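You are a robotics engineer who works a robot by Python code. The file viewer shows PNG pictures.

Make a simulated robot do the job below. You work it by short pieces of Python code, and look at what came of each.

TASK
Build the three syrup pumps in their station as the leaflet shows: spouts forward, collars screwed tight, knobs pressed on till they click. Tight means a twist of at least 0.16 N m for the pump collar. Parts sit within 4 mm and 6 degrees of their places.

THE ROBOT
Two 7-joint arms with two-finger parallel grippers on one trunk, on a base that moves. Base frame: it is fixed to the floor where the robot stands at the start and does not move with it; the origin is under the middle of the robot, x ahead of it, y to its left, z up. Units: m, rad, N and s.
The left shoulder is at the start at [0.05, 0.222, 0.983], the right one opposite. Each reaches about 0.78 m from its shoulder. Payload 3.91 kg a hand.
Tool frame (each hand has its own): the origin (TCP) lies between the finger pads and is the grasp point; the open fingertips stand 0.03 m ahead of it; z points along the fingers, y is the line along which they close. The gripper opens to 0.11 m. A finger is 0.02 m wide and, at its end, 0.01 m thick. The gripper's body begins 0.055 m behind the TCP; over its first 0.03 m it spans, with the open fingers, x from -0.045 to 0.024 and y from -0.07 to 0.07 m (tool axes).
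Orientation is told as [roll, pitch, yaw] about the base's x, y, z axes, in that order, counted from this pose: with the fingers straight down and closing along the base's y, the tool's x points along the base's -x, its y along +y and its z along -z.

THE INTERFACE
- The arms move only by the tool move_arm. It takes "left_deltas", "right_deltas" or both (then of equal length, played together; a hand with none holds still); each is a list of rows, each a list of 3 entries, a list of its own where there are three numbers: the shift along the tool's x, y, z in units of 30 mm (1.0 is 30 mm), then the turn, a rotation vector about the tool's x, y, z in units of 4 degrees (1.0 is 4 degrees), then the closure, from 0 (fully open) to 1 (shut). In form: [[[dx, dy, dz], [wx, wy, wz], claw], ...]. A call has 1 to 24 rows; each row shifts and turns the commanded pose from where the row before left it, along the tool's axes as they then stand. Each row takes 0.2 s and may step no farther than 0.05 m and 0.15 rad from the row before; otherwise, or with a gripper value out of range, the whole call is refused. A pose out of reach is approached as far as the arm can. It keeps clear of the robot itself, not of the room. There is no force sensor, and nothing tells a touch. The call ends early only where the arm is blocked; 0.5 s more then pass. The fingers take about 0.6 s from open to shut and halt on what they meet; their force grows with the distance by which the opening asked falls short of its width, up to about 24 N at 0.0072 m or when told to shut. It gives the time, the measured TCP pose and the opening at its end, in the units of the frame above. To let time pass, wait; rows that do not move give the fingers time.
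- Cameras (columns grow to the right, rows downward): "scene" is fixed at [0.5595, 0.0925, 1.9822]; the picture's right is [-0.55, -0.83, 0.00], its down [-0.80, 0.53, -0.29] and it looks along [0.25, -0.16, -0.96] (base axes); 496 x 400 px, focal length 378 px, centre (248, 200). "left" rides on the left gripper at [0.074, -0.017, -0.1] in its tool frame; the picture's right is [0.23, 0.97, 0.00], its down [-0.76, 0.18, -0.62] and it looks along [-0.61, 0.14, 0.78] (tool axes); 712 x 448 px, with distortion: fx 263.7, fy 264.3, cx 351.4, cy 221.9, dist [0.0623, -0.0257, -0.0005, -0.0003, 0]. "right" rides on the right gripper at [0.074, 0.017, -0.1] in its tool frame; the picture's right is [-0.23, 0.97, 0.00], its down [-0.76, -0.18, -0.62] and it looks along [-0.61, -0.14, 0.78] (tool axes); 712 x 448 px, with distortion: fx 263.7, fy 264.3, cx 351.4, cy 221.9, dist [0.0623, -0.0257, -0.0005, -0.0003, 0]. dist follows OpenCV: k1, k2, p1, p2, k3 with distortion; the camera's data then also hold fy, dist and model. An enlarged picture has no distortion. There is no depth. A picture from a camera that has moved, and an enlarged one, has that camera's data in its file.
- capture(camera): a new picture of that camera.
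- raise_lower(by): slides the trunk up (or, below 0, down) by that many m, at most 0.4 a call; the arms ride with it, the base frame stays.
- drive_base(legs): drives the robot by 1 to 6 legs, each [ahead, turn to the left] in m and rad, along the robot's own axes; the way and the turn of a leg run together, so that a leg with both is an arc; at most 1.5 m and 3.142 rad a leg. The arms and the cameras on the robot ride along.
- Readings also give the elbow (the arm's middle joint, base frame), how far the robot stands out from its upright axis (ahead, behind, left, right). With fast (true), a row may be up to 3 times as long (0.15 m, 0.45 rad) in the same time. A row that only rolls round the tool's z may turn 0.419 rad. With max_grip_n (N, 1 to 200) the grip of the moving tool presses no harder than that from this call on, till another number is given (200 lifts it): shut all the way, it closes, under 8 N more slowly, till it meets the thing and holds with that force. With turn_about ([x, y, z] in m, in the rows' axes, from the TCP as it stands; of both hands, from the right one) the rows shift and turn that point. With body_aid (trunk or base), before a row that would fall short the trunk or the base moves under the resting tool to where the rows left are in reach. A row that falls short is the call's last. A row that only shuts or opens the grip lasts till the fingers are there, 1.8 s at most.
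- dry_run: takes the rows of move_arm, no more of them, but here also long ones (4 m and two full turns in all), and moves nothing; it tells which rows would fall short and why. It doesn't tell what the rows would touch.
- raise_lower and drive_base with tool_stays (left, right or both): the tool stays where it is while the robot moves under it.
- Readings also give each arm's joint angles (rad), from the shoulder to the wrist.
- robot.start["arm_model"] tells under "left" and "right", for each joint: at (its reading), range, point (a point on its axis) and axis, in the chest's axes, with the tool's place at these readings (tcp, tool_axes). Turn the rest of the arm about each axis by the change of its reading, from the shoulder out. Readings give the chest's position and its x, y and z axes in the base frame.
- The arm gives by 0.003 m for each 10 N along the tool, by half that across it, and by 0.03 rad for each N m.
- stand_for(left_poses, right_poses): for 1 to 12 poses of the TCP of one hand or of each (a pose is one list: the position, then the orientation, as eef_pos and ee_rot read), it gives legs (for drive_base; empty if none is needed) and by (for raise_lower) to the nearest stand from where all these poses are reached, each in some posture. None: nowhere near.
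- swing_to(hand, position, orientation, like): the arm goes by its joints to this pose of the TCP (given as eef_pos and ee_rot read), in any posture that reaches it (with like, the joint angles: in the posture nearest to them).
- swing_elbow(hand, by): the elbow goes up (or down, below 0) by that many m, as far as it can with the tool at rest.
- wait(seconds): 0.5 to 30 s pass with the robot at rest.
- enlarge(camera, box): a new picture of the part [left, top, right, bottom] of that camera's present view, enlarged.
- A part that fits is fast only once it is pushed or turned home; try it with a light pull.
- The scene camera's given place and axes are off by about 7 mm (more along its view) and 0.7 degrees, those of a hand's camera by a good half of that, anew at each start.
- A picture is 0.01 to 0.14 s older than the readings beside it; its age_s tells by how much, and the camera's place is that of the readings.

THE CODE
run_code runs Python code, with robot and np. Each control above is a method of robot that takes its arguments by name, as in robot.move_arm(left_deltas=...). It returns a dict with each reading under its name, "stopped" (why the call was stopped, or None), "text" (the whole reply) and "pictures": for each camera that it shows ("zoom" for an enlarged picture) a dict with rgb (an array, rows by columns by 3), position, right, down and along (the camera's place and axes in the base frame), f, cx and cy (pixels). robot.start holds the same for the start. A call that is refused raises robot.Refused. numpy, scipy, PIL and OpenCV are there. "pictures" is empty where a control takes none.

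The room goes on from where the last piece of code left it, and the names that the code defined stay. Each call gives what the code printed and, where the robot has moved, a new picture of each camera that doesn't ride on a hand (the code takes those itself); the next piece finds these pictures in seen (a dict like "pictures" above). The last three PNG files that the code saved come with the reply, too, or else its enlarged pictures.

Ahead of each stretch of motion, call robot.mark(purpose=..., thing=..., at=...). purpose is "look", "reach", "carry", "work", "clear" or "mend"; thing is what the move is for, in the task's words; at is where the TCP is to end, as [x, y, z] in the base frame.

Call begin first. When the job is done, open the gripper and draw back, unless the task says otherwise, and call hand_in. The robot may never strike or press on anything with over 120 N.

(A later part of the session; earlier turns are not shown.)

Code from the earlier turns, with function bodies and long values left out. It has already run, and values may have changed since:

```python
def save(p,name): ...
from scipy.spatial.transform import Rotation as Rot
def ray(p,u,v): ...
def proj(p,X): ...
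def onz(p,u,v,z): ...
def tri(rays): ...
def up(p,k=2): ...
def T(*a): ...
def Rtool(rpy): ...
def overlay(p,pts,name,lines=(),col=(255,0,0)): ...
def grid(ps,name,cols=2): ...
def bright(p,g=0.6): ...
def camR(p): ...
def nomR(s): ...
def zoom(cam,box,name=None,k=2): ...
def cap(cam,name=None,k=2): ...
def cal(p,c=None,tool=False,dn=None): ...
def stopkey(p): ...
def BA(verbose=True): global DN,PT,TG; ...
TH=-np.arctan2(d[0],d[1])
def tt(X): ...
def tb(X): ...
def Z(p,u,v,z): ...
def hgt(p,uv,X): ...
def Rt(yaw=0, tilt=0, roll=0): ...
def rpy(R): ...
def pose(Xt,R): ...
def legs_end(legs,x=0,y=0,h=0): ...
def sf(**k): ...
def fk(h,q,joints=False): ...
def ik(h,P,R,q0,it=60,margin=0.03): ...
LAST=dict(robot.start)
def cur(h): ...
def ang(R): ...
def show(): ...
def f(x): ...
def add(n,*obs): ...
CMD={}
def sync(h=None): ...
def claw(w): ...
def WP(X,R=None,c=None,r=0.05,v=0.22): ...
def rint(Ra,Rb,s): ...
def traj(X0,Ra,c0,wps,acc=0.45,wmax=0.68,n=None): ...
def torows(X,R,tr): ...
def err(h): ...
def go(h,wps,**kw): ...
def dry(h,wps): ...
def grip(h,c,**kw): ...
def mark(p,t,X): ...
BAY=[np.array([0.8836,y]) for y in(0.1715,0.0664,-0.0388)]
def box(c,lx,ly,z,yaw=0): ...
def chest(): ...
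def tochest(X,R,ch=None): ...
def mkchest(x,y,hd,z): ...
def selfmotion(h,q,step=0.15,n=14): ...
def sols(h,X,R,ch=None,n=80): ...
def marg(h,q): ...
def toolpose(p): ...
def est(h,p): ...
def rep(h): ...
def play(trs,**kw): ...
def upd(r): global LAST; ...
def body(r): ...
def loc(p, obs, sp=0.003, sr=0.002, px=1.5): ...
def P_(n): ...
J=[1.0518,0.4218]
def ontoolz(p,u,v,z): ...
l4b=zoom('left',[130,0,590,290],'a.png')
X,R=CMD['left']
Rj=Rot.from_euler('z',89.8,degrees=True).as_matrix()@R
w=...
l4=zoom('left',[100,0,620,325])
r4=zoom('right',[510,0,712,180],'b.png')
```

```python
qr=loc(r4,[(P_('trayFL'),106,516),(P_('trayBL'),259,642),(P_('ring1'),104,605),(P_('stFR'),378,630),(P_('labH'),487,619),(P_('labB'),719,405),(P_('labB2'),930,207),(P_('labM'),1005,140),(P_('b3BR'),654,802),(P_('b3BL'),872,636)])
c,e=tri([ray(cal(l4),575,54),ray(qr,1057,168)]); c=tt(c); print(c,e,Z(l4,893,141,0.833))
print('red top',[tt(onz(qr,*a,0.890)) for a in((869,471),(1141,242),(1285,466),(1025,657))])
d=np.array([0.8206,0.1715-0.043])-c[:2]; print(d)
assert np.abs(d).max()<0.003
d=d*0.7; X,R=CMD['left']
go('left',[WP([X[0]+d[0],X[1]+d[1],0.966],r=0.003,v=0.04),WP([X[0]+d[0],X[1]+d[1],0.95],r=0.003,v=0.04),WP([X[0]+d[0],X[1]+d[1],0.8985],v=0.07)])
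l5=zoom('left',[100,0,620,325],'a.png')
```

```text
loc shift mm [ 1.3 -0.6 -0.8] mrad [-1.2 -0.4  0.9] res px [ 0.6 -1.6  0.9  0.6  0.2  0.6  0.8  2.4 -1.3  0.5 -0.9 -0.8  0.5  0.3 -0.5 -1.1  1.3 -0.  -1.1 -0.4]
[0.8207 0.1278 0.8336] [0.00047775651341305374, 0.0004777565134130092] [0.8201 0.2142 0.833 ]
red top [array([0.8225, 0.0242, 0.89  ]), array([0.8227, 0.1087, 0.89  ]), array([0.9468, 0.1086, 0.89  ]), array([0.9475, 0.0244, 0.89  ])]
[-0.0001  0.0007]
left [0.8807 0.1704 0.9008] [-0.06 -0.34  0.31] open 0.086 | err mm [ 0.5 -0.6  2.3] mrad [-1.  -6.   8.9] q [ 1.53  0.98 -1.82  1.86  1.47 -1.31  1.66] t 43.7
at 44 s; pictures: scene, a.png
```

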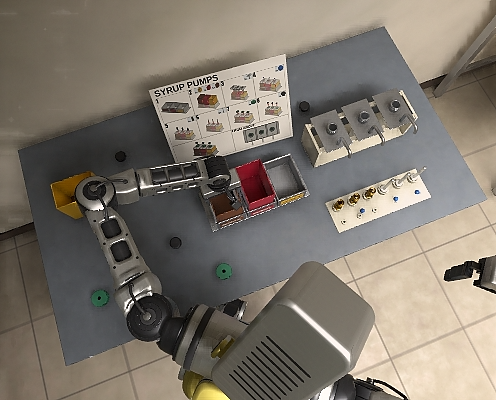

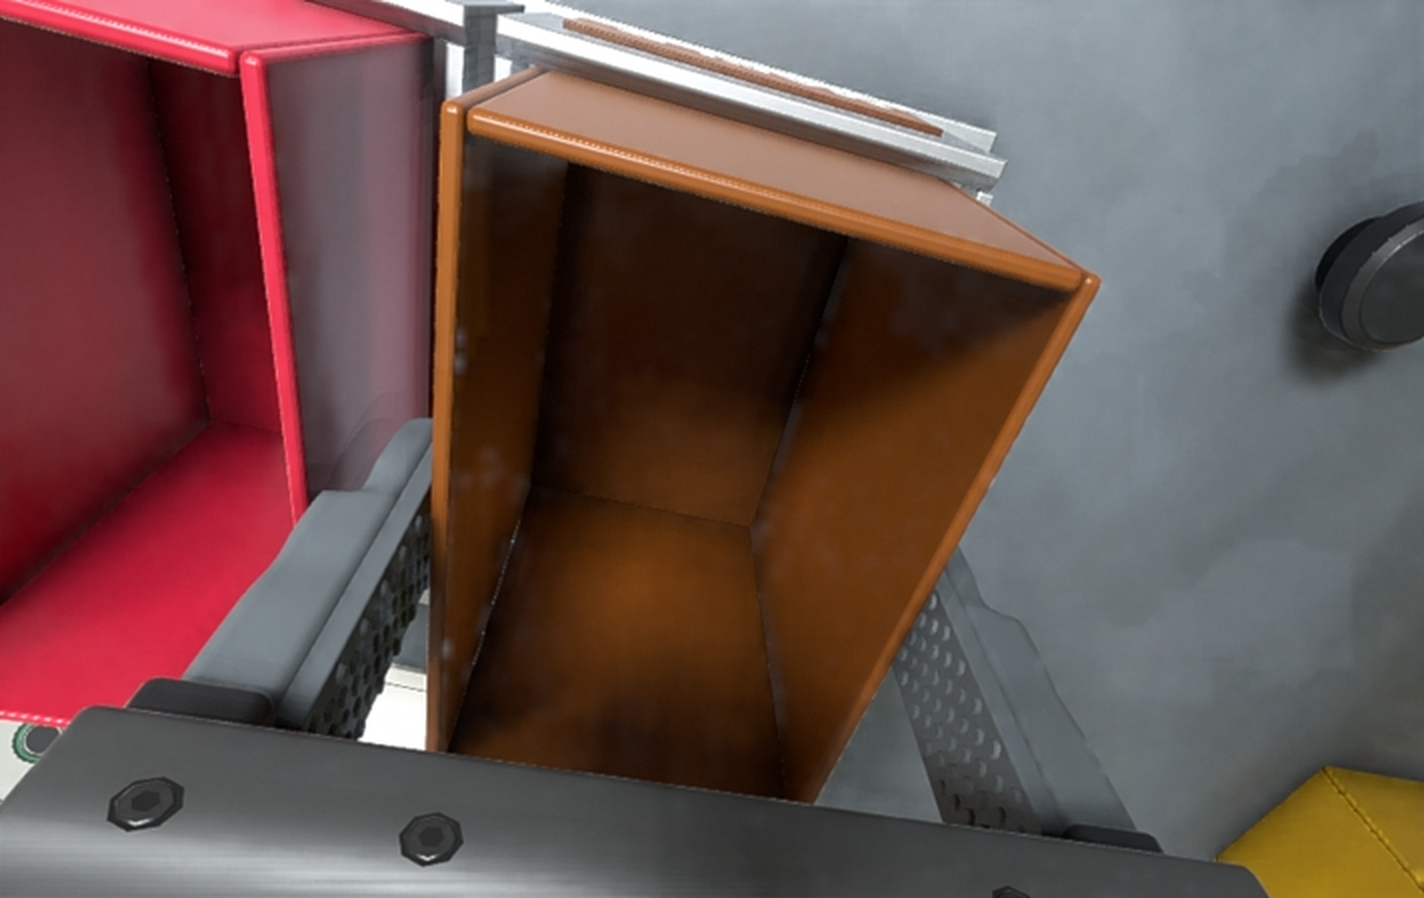

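```python
X,R=CMD['left']
mark('clear','brown jar',[X[0],X[1],0.95])
grip('left',claw(0.0905))
J=[1.0635,0.5925]
mark('reach','yellow jar',J+[0.894])
w=[WP([X[0],X[1],0.925],r=0.005,v=0.12),WP([X[0],X[1],0.97],r=0.035,v=0.15),WP([J[0]-0.0015,J[1]-0.001,0.97],Rt(-90,0),c=0,r=0.04),WP([J[0]-0.0015,J[1]-0.001,0.8945],v=0.08)]
dry('left',w); go('left',w)
l4=zoom('left',[130,0,590,290]); overlay(cal(l4),[],'a.png',[box(J,0.126,0.086,0.886,90),box(J,0.126,0.086,0.756,90)]); print(toolpose(l4)[0],ang(toolpose(l4)[1]))
```

```text
left [0.8799 0.1713 0.8995] [-0.06 -0.23  0.31] open 0.0908 | err mm [-0.3  0.3  1. ] mrad [-1.  -4.   8.9] q [ 1.53  0.98 -1.82  1.86  1.46 -1.31  1.66] t 44.3
19 rows: every row is in reach
left [1.0626 0.5928 0.8963] [ -0.06   0.06 -89.64] open 0.1089 | err mm [0.6 1.3 1.8] mrad [1.  1.  6.3] q [ 1.5   1.66 -1.84  1.1   1.73 -1.27 -1.39] t 48.5
[1.0639 0.5927 0.8975] [  0.0701  -0.0238 -89.7065]
at 49 s; pictures: scene, a.png
```

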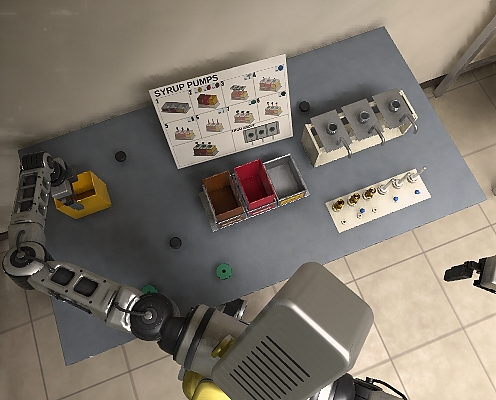

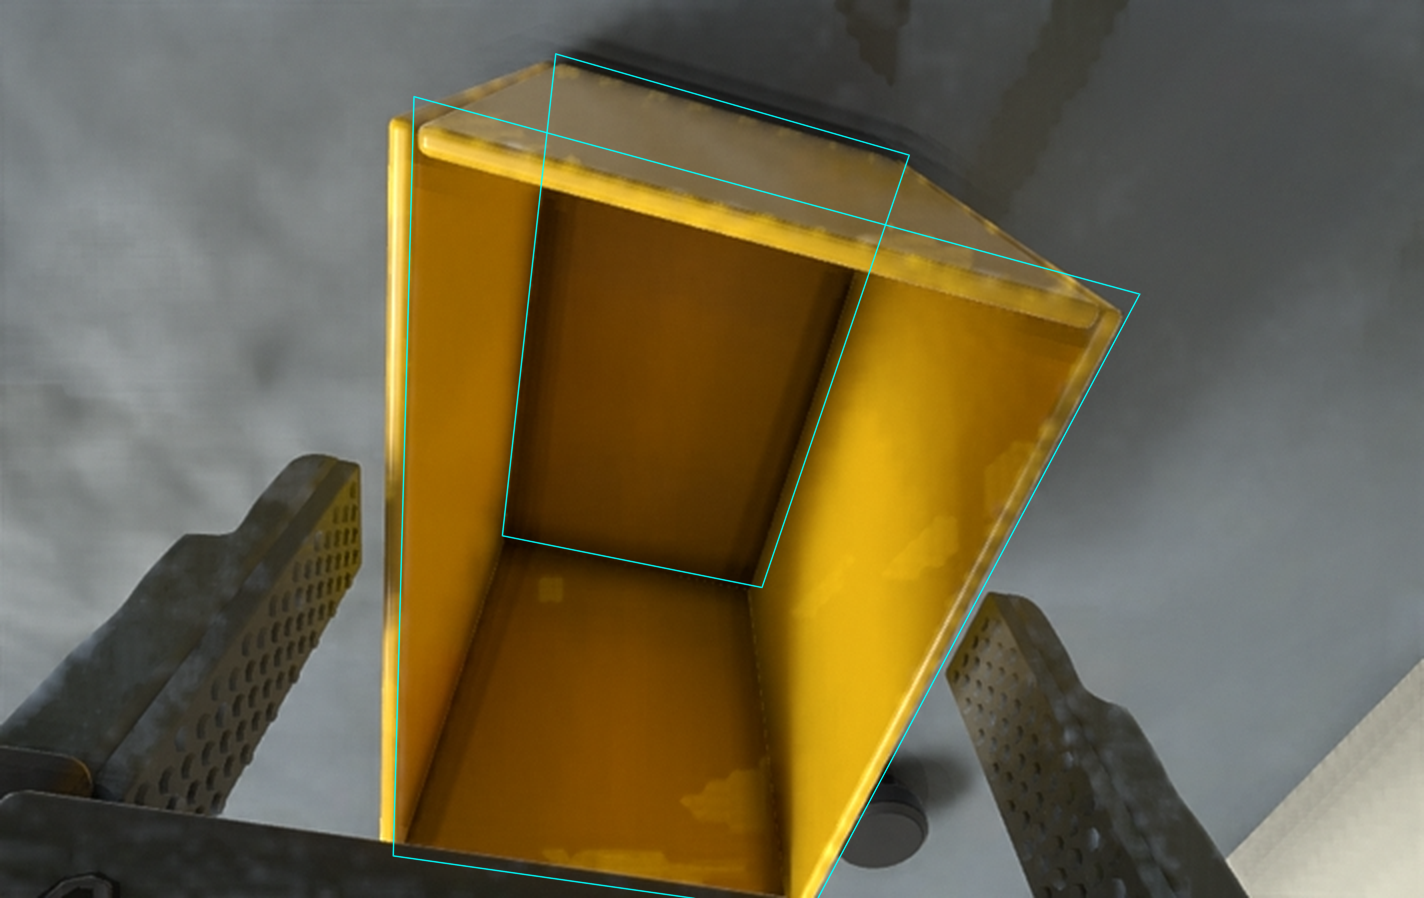

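```python
X,R=CMD['left']
play({'left':[dict(X=X+[-0.001,0,-0.001],R=R,c=claw(0.1)),dict(X=X+[-0.002,0,-0.001],R=R,c=claw(0.09)),dict(X=X+[-0.002,0,-0.001],R=R,c=1.0)]})
assert 0.083<LAST['left_opening']<0.088
mark('carry','yellow jar',[0.882,-0.0388,0.899])
X,R=CMD['left']; Rj=Rot.from_euler('z',89.8,degrees=True).as_matrix()@R
w=[WP([X[0],X[1],1.0],r=0.06,v=0.18),WP([0.93,0.36,1.058],rint(R,Rj,0.6),r=0.08),WP([0.882,0.12,1.058],Rj,r=0.05),WP([0.8803,-0.0392,1.058],Rj,r=0.025),WP([0.8803,-0.0392,0.973],v=0.09)]
dry('left',w); go('left',w)
l4=zoom('left',[100,0,620,325]); overlay(cal(l4),[],'a.png',[box(b,0.141,0.1,0.825) for b in BAY]); print(toolpose(l4)[0],ang(toolpose(l4)[1]))
r4=zoom('right',[510,0,712,180],'b.png')
```

```text
left [1.0622 0.5926 0.8938] [  0.17  -0.11 -89.7 ] open 0.0857 | err mm [2.2 1.1 0.3] mrad [-2.  -3.   5.3] q [ 1.5   1.67 -1.84  1.12  1.73 -1.27 -1.38] t 49.7
24 rows: every row is in reach
left [ 0.8815 -0.0378  0.9721] [-0.06 -0.4  -0.09] open 0.0857 | err mm [ 1.2  1.4 -0.9] mrad [-1.  -7.   1.9] q [ 1.55  0.29 -1.56  1.05  1.54 -1.56  1.51] t 55.0
[ 0.8818 -0.0378  0.9738] [-0.1696 -0.3663 -0.0877]
at 55 s; pictures: scene, a.png, b.png
```

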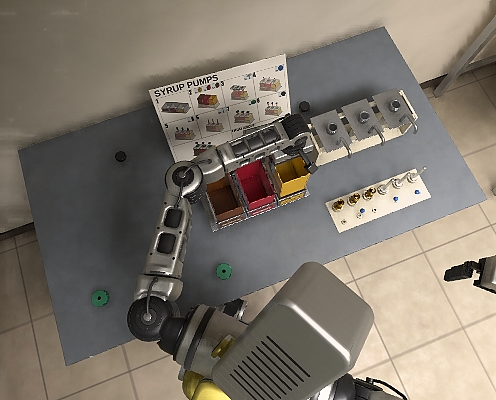

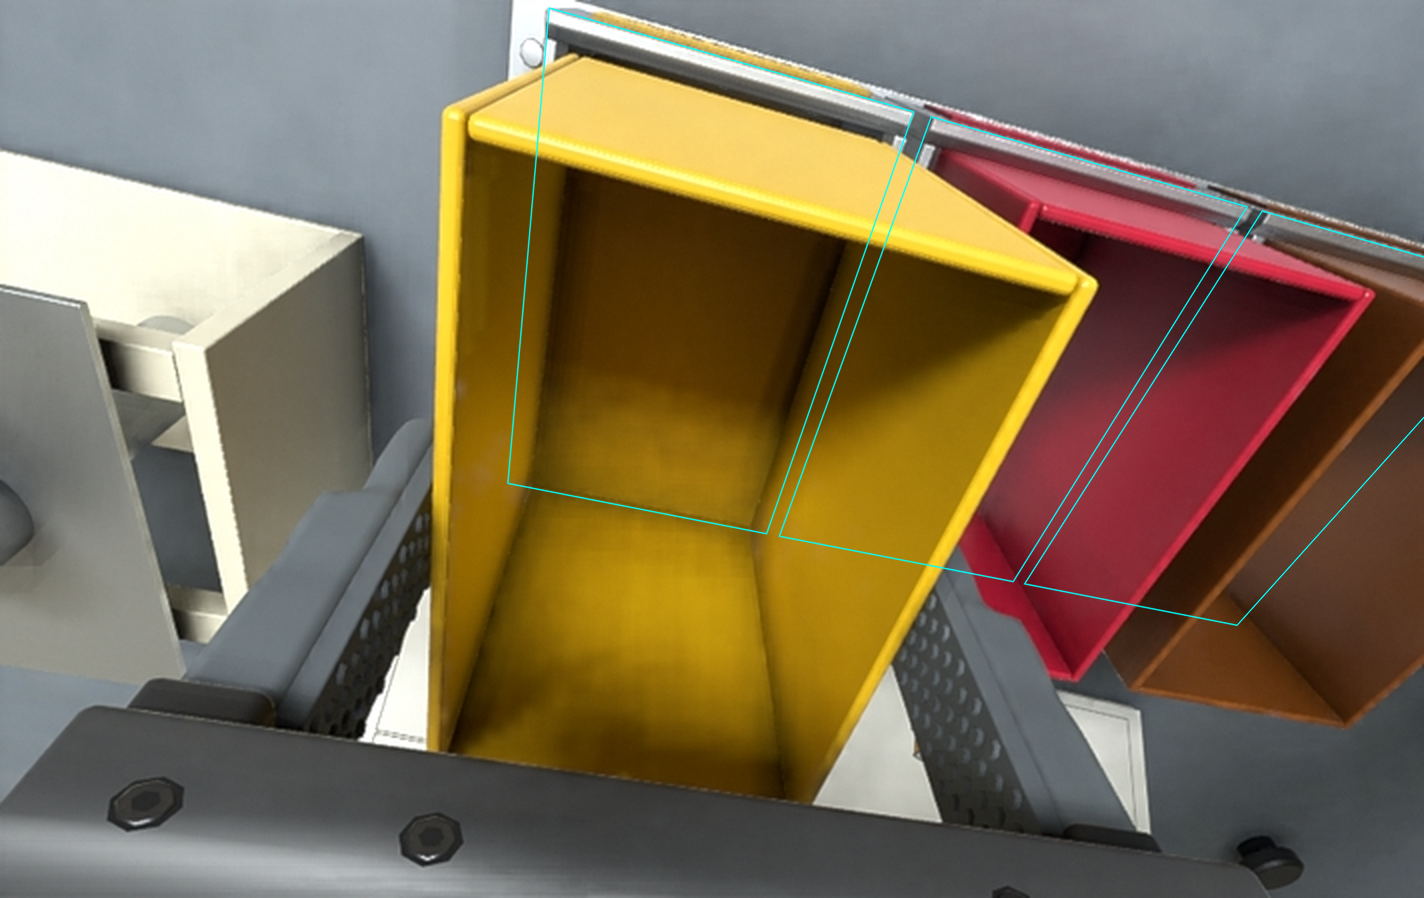

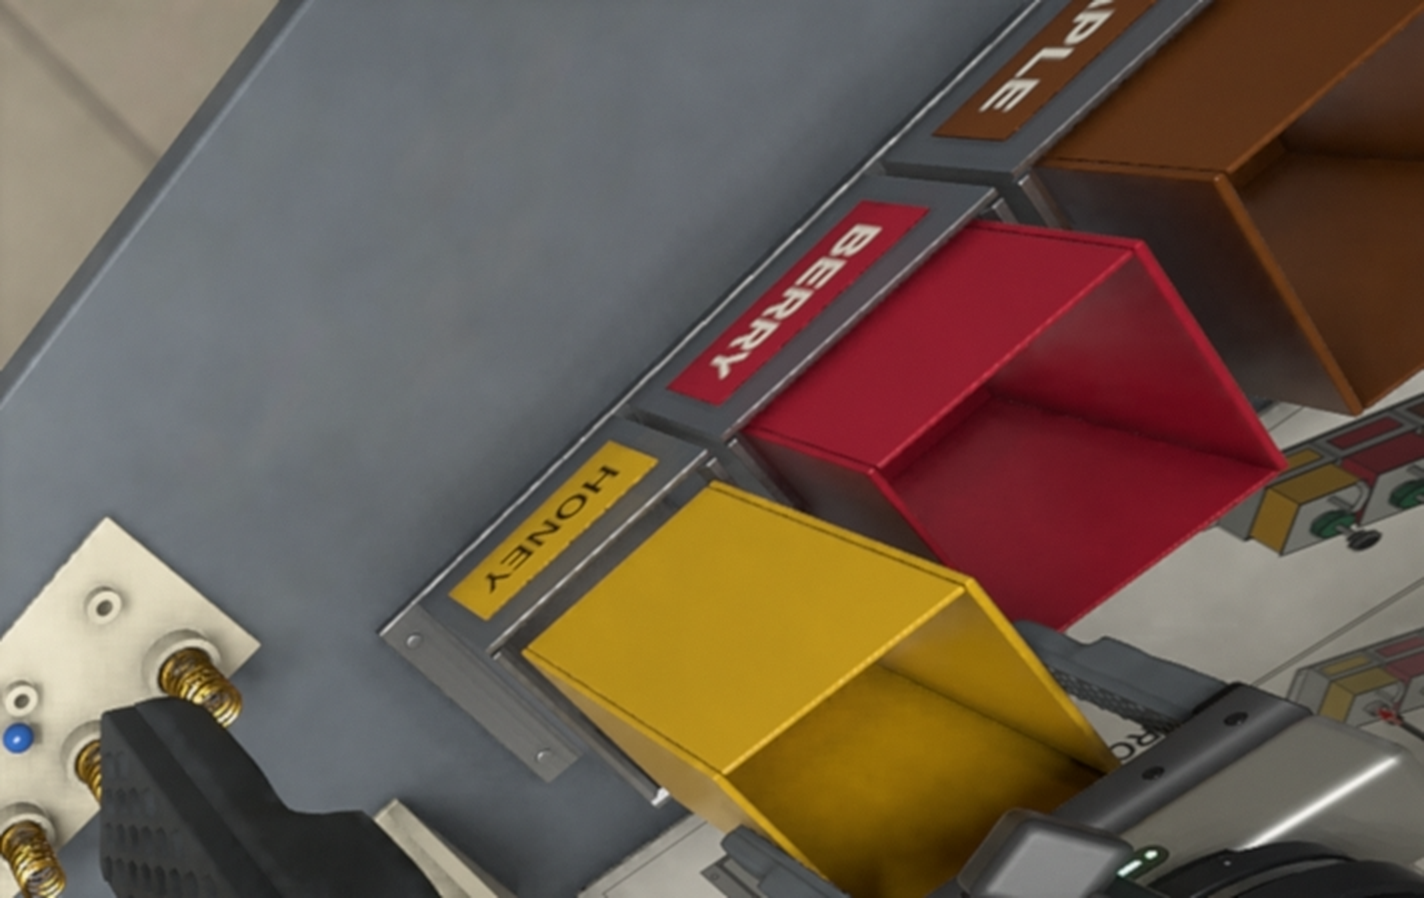

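```python
c1=tt(tri([ray(cal(l4),575,55),ray(qr,521,652)])[0]); c2=tt(tri([ray(cal(l4),891,143),ray(qr,714,481)])[0]); print(c1,c2)
print('brown top',[tt(onz(qr,*a,0.890)) for a in((1220,177),(1356,415))])
d=np.array([0.8206,-0.0388])-(c1+c2)[:2]/2; print(d)
assert np.abs(d).max()<0.003
d=d*0.8; X,R=CMD['left']
go('left',[WP([X[0]+d[0],X[1]+d[1],0.967],r=0.003,v=0.04),WP([X[0]+d[0],X[1]+d[1],0.95],r=0.003,v=0.04),WP([X[0]+d[0],X[1]+d[1],0.8988],v=0.07)])
l5=zoom('left',[100,0,620,325],'a.png')
```

```text
[ 0.8209 -0.0805  0.8354] [0.8206 0.0041 0.8371]
brown top [array([0.8233, 0.1302, 0.89  ]), array([0.9471, 0.1289, 0.89  ])]
[-0.0001 -0.0006]
left [ 0.8823 -0.0402  0.9012] [ 0.23 -0.11  0.37] open 0.0857 | err mm [ 2.1 -0.5  2.4] mrad [ 4.  -2.   9.9] q [ 1.42  0.25 -1.58  0.96  1.48 -1.45  1.48] t 56.8
at 57 s; pictures: scene, a.png
```

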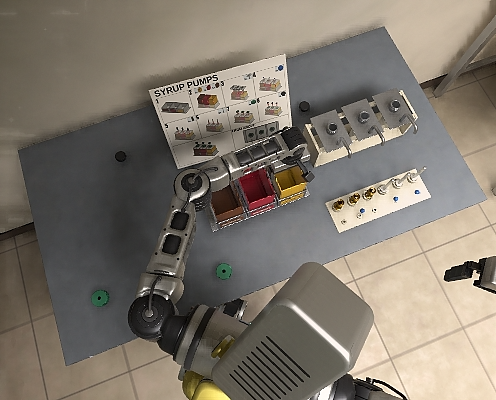

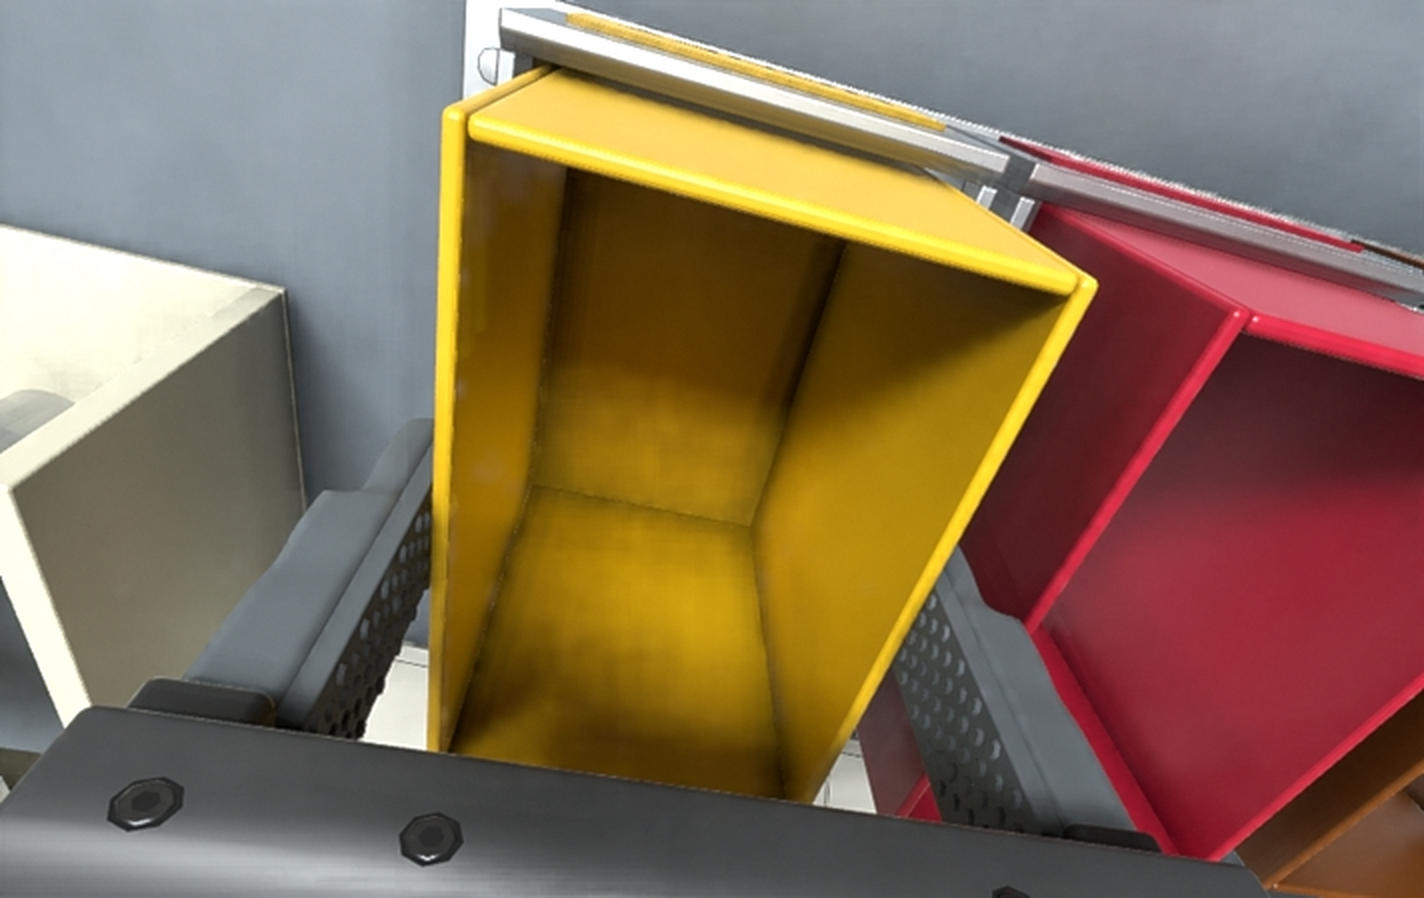

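```python
def sf(**k):
    r=robot.stand_for(**k); b=LAST['robot x, y, heading']
    print(r['text'].replace('\n',' '), legs_end(r['legs'],*b) if r.get('legs') is not None else None)
RP=[pose([0.956,-0.446,0.93],Rt()),pose([0.956,-0.446,1.06],Rt()),pose([0.8836,0.1715,1.06],Rt()),pose([0.8836,0.1715,0.93],Rt()),pose([0.697,-0.245,0.79],Rt()),pose([0.739,-0.174,0.83],Rt()),pose([0.69,-0.444,0.79],Rt())]
sf(right_poses=RP)
sf(right_poses=RP,left_poses=[pose([0.8836,-0.039,1.03],Rt()),pose([0.738,0.641,0.79],Rt())])
sf(right_poses=RP+[pose([1.126,-0.223,0.79],Rt(0,15))])
sf(left_poses=[pose([1.177,0.451,0.79],Rt(0,15)),pose([0.8836,0.1715,1.0],Rt())])
zoom('scene',[130,240,390,400],'a.png')
cap('right','b.png');
```

```text
legs: [[0.0, -1.107], [0.3354, 0.0], [0.0, 2.677]] by: 0.0 (array([ 0.3017, -0.0491]), np.float64(46.49294957347542))
legs: None by: None None
legs: None by: None None
legs: [[0.0, -1.571], [-0.075, 0.0], [0.0, 1.309]] by: -0.3 (array([0.4507, 0.3263]), np.float64(-58.472918494491395))
at 57 s; pictures: scene, a.png, b.png
```

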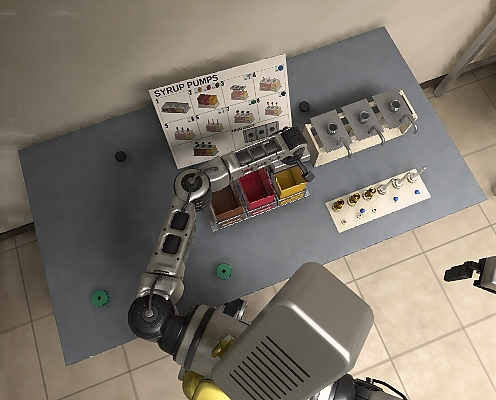

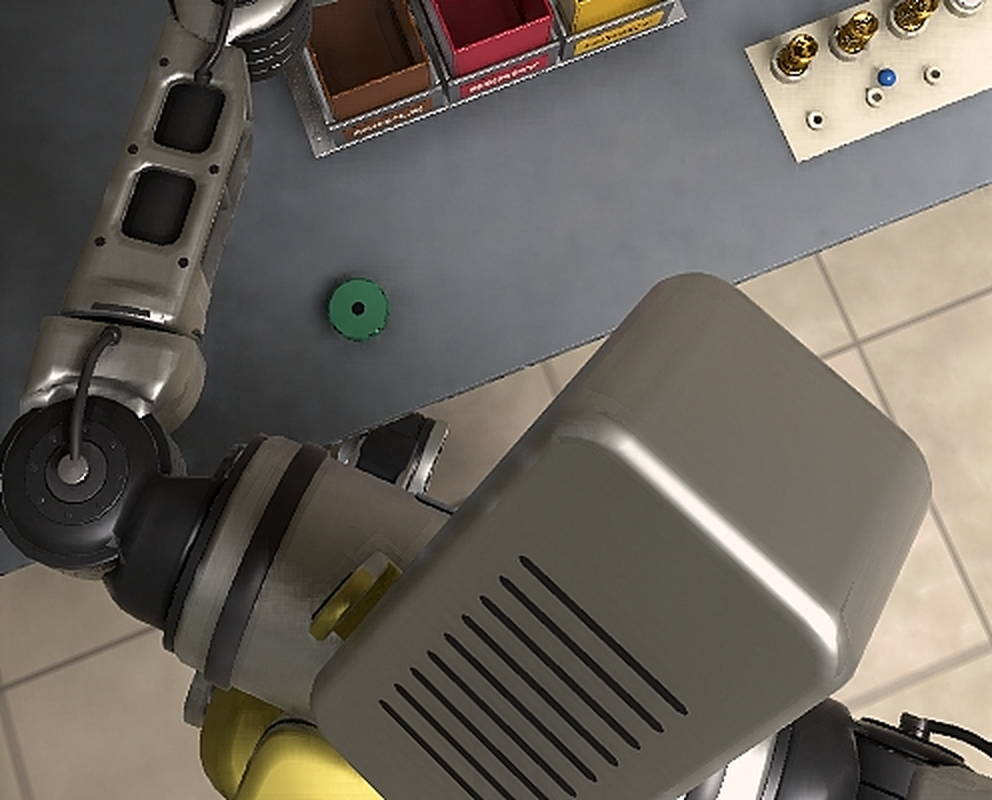

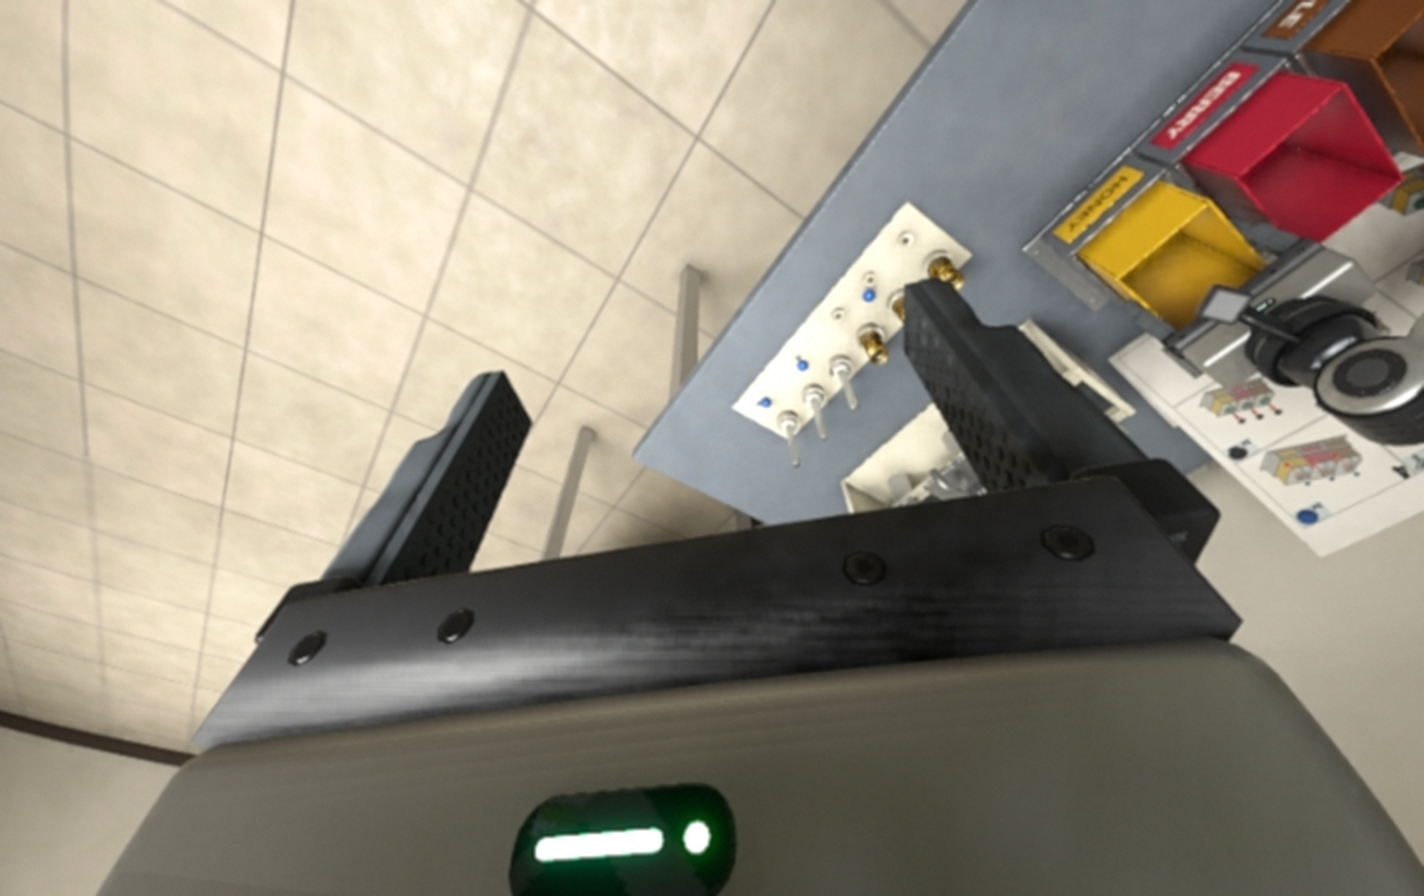

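```python
X,R=CMD['left']
def rel2cur(Xt,yaw,stand,dz):
    b=LAST['robot x, y, heading']; c=tt([b[0],b[1],0]); hd=np.degrees(b[2]-TH)
    M=Rot.from_euler('z',hd-stand[2],degrees=True).as_matrix()
    return M@(np.array(Xt)-[stand[0],stand[1],0])+c+[0,0,dz], yaw+hd-stand[2]
Xp,yp=rel2cur([0.81,0.385,1.05],-77,(0.425,0.06,15),0.093); print(Xp,yp)
w=[WP([X[0],X[1],0.925],r=0.005,v=0.12),WP([X[0],X[1],0.99],r=0.04,v=0.15),WP(Xp,Rt(yp,40),c=0)]
dry('left',w)
mark('clear','yellow jar',Xp)
grip('left',claw(0.0905))
go('left',w); show()
cap('left','a.png');
```

```text
[0.8775 0.1137 1.143 ] -135.46142426206382
22 rows: every row is in reach
left [ 0.8822 -0.0407  0.9002] [ 0.    0.06 -0.03] open 0.0903 | err mm [ 2.  -1.   1.4] mrad [0.  1.  2.9] q [ 1.42  0.25 -1.58  0.96  1.48 -1.44  1.48] t 57.4
left [0.8792 0.1132 1.1428] [   0.23  -39.88 -135.48] open 0.1083 | err mm [ 1.7 -0.6 -0.2] mrad [-0.7 -3.7  2.3] q [ 1.5   0.98 -1.08  1.57  2.11 -1.59 -0.9 ] t 62.2
left [0.8792 0.1132 1.1428] [   0.23  -39.88 -135.48] open 0.1083 q [ 1.5   0.98 -1.08  1.57  2.11 -1.59 -0.9 ] elbow [0.8829 0.4462 1.1738]
right [ 0.4146 -0.19    1.3029] [ -0.06   0.06 -43.46] open 0.11 q [-0.12  2.3   0.67  1.6  -0.78  1.93 -2.66] elbow [ 0.1666 -0.1038  1.3744]
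t 62.2 base [0.3991 0.2719] -43.5 chest z 1.1735
at 62 s; pictures: scene, a.png
```

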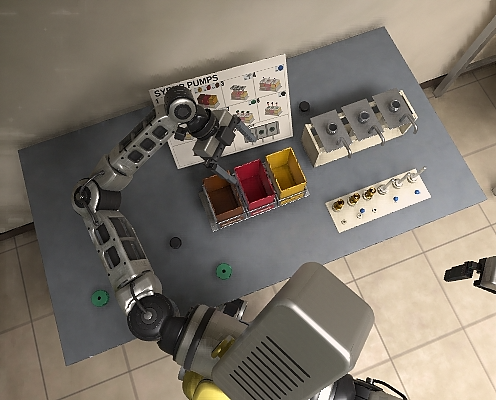

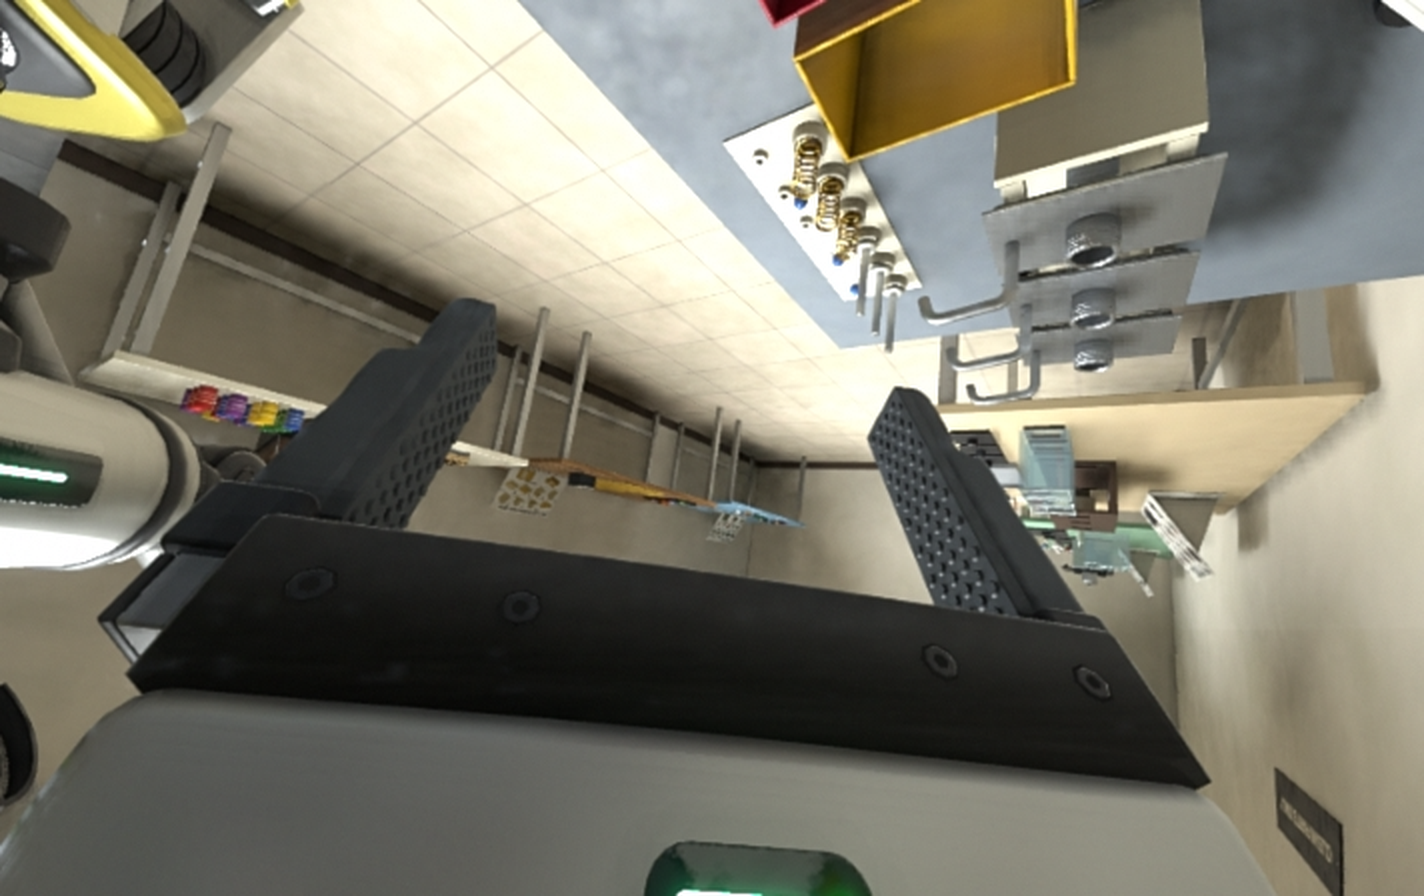

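```python
lP=zoom('left',[440,55,640,215],'a.png')
mark('reach','pump lid',[0.956,-0.226,0.92])
body(robot.raise_lower(by=-0.09))
b=LAST['robot x, y, heading']
legs=[[0.0,float(np.radians(-41.5))],[0.2,0.0],[0.02,float(np.radians(100))]]; print(legs_end(legs,*b))
body(robot.drive_base(legs=legs))
cap('left','b.png'); cap('right','c.png');
```

```text
left [0.8776 0.1144 1.0553] [   0.11  -39.94 -135.54] open 0.1083 q [ 1.52  0.98 -1.1   1.56  2.12 -1.59 -0.9 ] elbow [0.8816 0.4508 1.0801]
right [ 0.4154 -0.191   1.2134] [ -0.06   0.06 -43.46] open 0.11 q [-0.12  2.3   0.68  1.58 -0.77  1.94 -2.67] elbow [ 0.1659 -0.1052  1.2877]
t 63.8 base [0.3991 0.2719] -43.5 chest z 1.0806
(array([0.4311, 0.0626]), np.float64(15.038575737936169))
STOPPED: stopped in leg 3: the robot was blocked (the scanner: something stands in the base's way); the commanded pose is now the measured one
left [ 0.682  -0.3532  1.0546] [   0.11  -39.82 -175.31] open 0.1083 q [ 1.52  0.98 -1.1   1.56  2.12 -1.59 -0.9 ] elbow [ 0.9008 -0.0973  1.0809]
right [ 0.1306 -0.2872  1.212 ] [  0.     0.06 -83.4 ] open 0.11 q [-0.12  2.3   0.68  1.58 -0.77  1.94 -2.67] elbow [-0.0051 -0.0615  1.2857]
t 69.4 base [0.4164 0.0811] -83.4 chest z 1.0797
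Traceback (most recent call last):
  File "code48", line 7, in <module>
    body(robot.drive_base(legs=legs))
    ~~~~^^^^^^^^^^^^^^^^^^^^^^^^^^^^^
  File "code31", line 9, in body
    if r.get('stopped') or r.get('cut short'): raise RuntimeError('body move ended early: %s %s'%(r.get('stopped'),r.get('cut short')))
                                               ^^^^^^^^^^^^^^^^^^^^^^^^^^^^^^^^^^^^^^^^^^^^^^^^^^^^^^^^^^^^^^^^^^^^^^^^^^^^^^^^^^^^^^^^
RuntimeError: body move ended early: stopped in leg 3: the robot was blocked (the scanner: something stands in the base's way); the commanded pose is now the measured one None
at 69 s; pictures: scene, a.png
```

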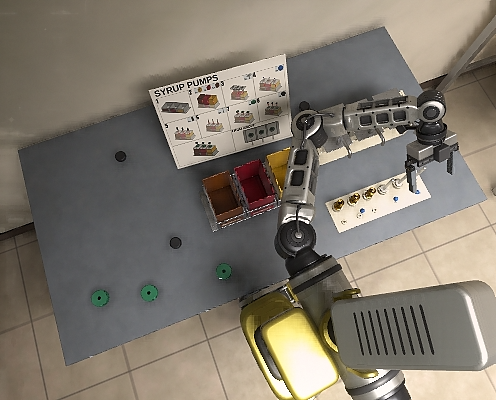

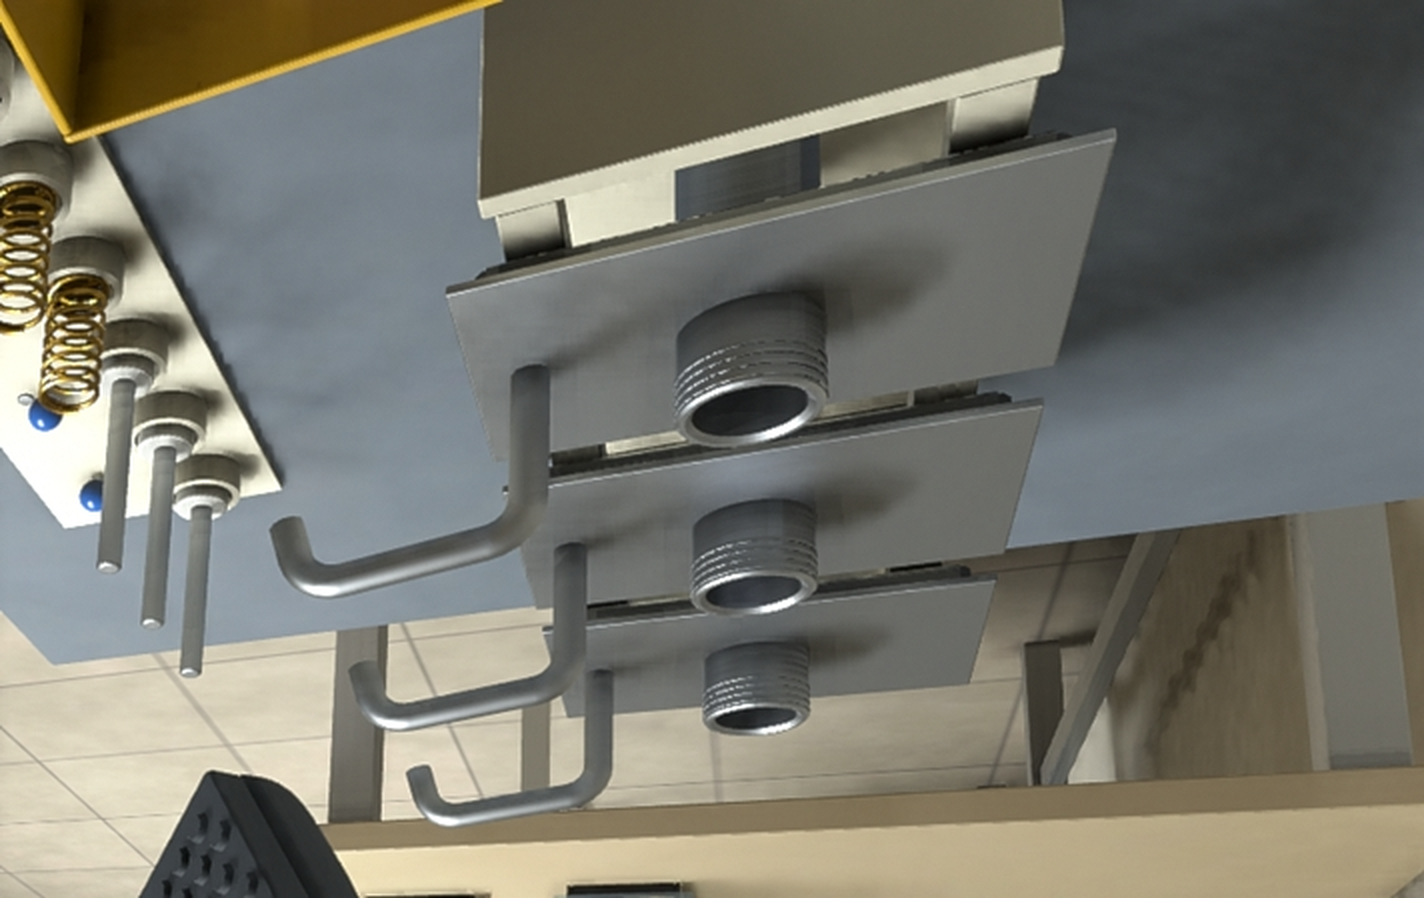

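```python
s2=zoom('scene',[200,230,420,400],'a.png')
lb=cap('left','b.png'); rb=cap('right','c.png'); print(LAST['text'])
```

```text
t: 69.4
left_eef_pos: [0.5932, -0.4879, 1.0546]
left_ee_rot: [0.002, -0.695, 3.013]
left_opening: 0.1083
left_joint angles: [1.52, 0.977, -1.1, 1.56, 2.119, -1.592, -0.899]
left_elbow: [0.8606, -0.2833, 1.0809]
right_eef_pos: [0.0677, -0.3081, 1.212]
right_ee_rot: [0.0, 0.001, -1.666]
right_opening: 0.11
right_joint angles: [-0.119, 2.3, 0.675, 1.583, -0.773, 1.941, -2.667]
right_elbow: [-0.0178, -0.0591, 1.2857]
trunk travel left (down, up): [-0.323, 0.159]
robot x, y, heading: [0.4241, -0.0077, -1.666]
stands out: [0.53, 0.293, 0.528, 0.509]
chest position: [0.4252, -0.0096, 1.0797]
chest axes: [[-0.094, -0.9956, 0.0], [0.9956, -0.094, 0.0], [0.0, 0.0, 1.0]]
stopped in leg 3: the robot was blocked (the scanner: something stands in the base's way); the commanded pose is now the measured one
at 69 s; pictures: a.png, b.png, c.png
```

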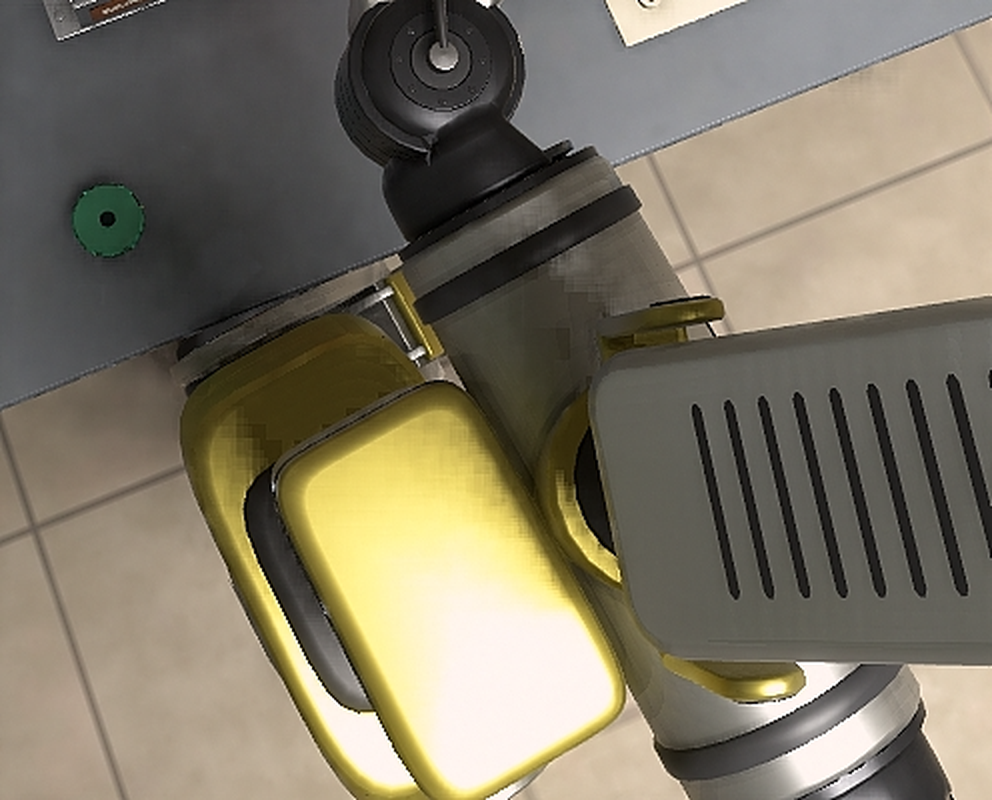

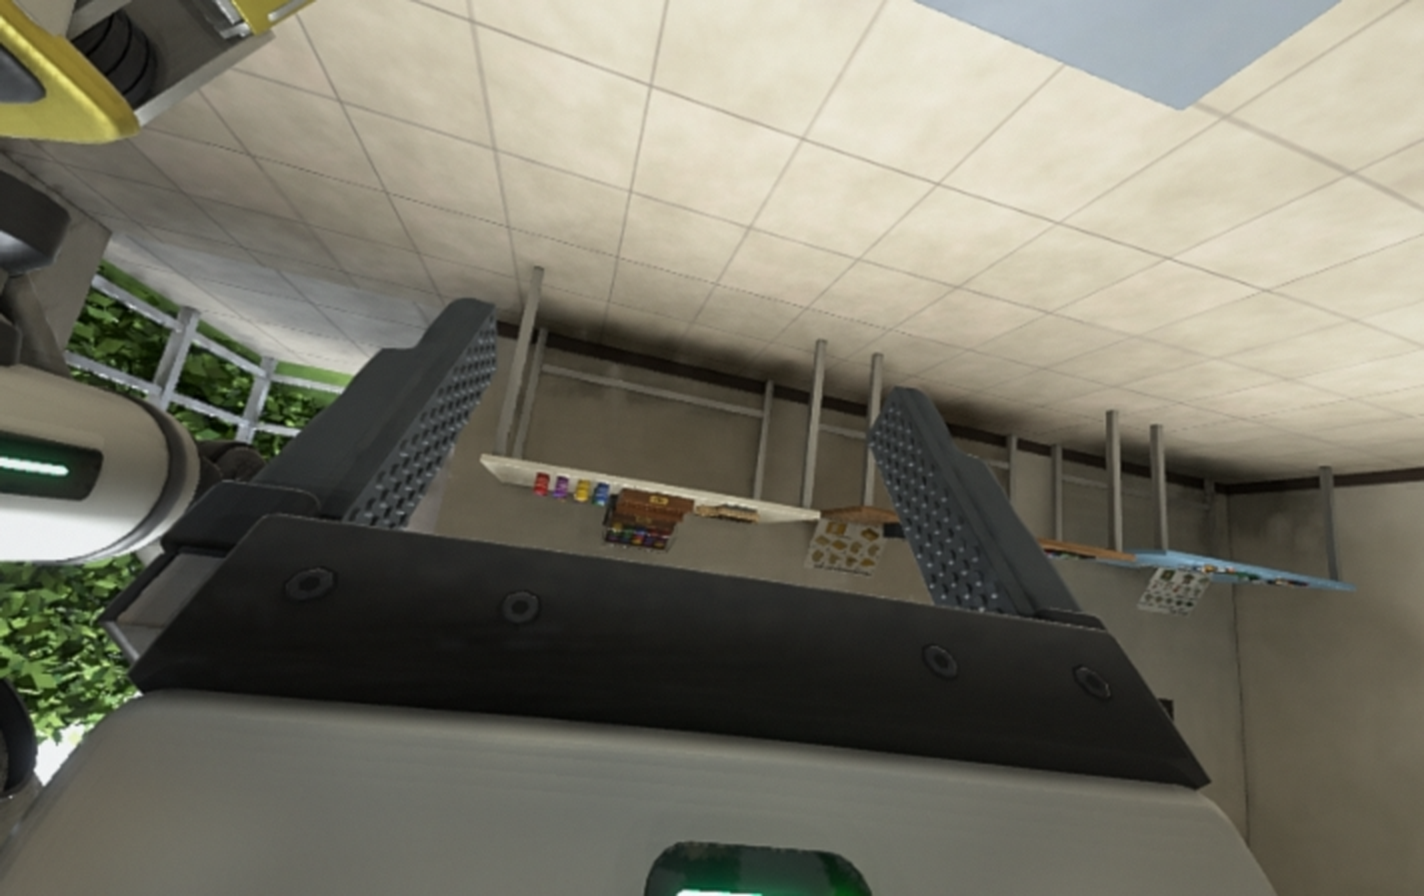

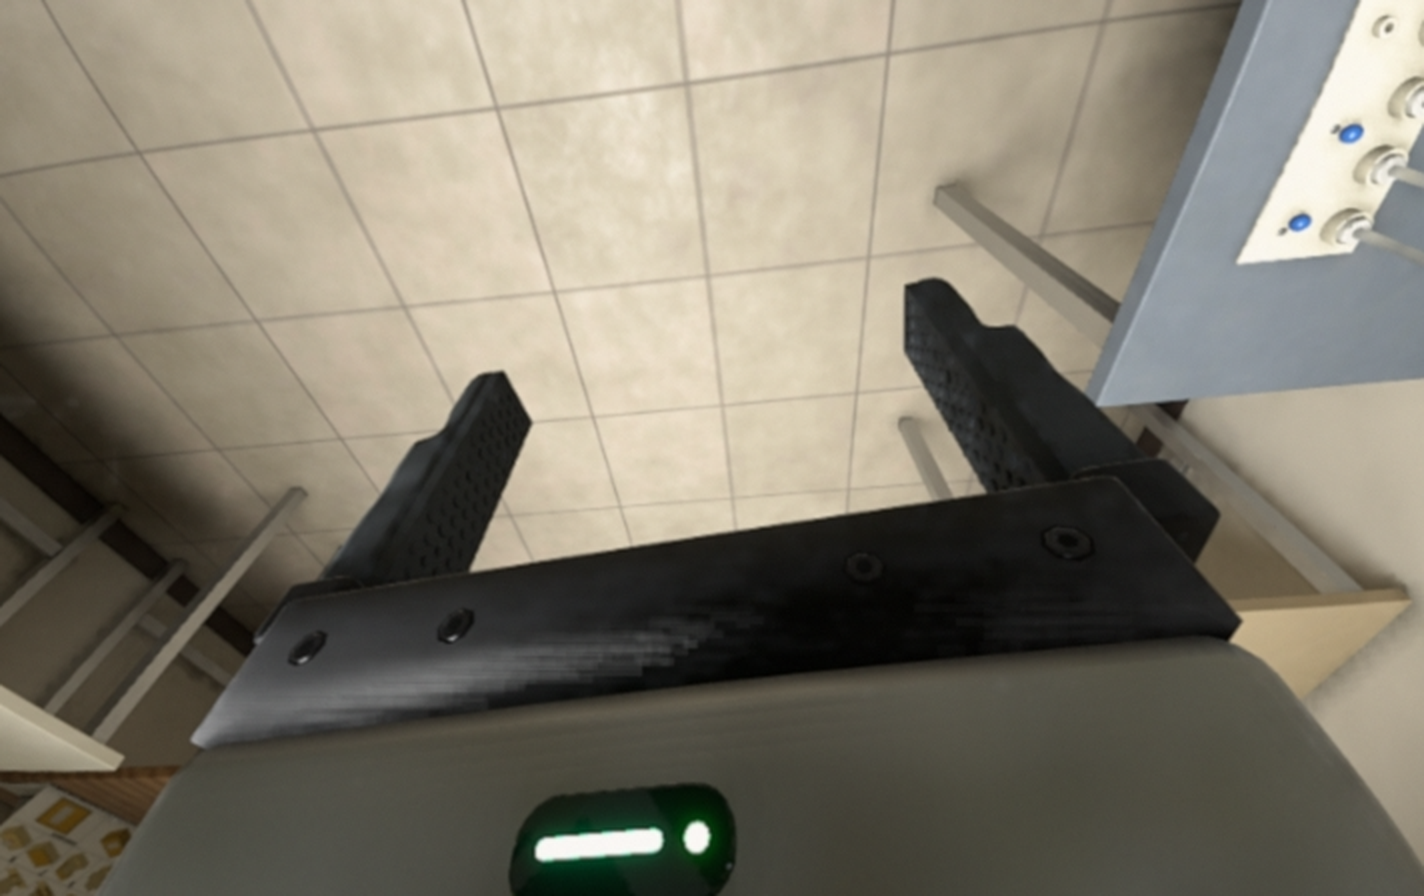

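```python
sf(right_poses=RP)
sf(right_poses=RP[:4])
sf(right_poses=RP[:4]+RP[5:])
sf(right_poses=RP[:4],left_poses=[pose([0.8836,-0.039,1.0],Rt())])
sf(right_poses=[pose([1.0,-0.15,0.85],Rt())],left_poses=[pose([1.0,0.3,0.85],Rt())])
sf(right_poses=[pose([1.0,-0.15,1.0],Rt())],left_poses=[pose([1.0,0.3,1.0],Rt())])
sf(right_poses=[pose([0.95,-0.15,1.1],Rt())],left_poses=[pose([0.95,0.3,1.1],Rt())])
sf(right_poses=[pose([1.126,-0.223,0.79],Rt())])
```

```text
legs: None by: None None
legs: None by: None None
legs: None by: None None
legs: None by: None None
legs: [[0.075, 0.0], [0.0, 1.571]] by: 0.0 (array([0.425 , 0.0066]), np.float64(6.615087032370126))
legs: None by: None None
legs: [[0.075, 0.0], [0.0, 1.571]] by: 0.0 (array([0.425 , 0.0066]), np.float64(6.615087032370126))
legs: [[0.0, 0.433], [1.0738, 0.0], [0.0, -2.004]] by: -0.2 (array([ 0.976 , -0.8354]), np.float64(-173.40825219773453))
at 69 s; pictures: scene
```

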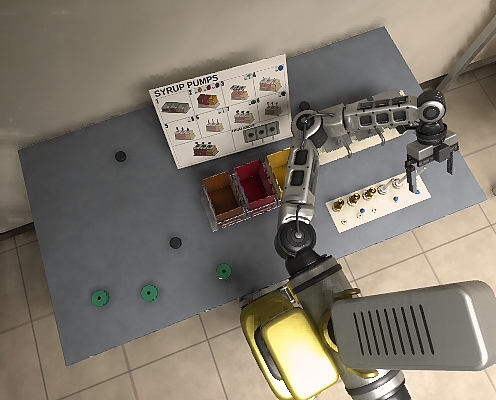

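```python
lt=zoom('left',[0,0,180,110],'a.png'); s3=zoom('scene',[230,270,320,342],'b.png')
```

```text
at 69 s; pictures: a.png, b.png
```

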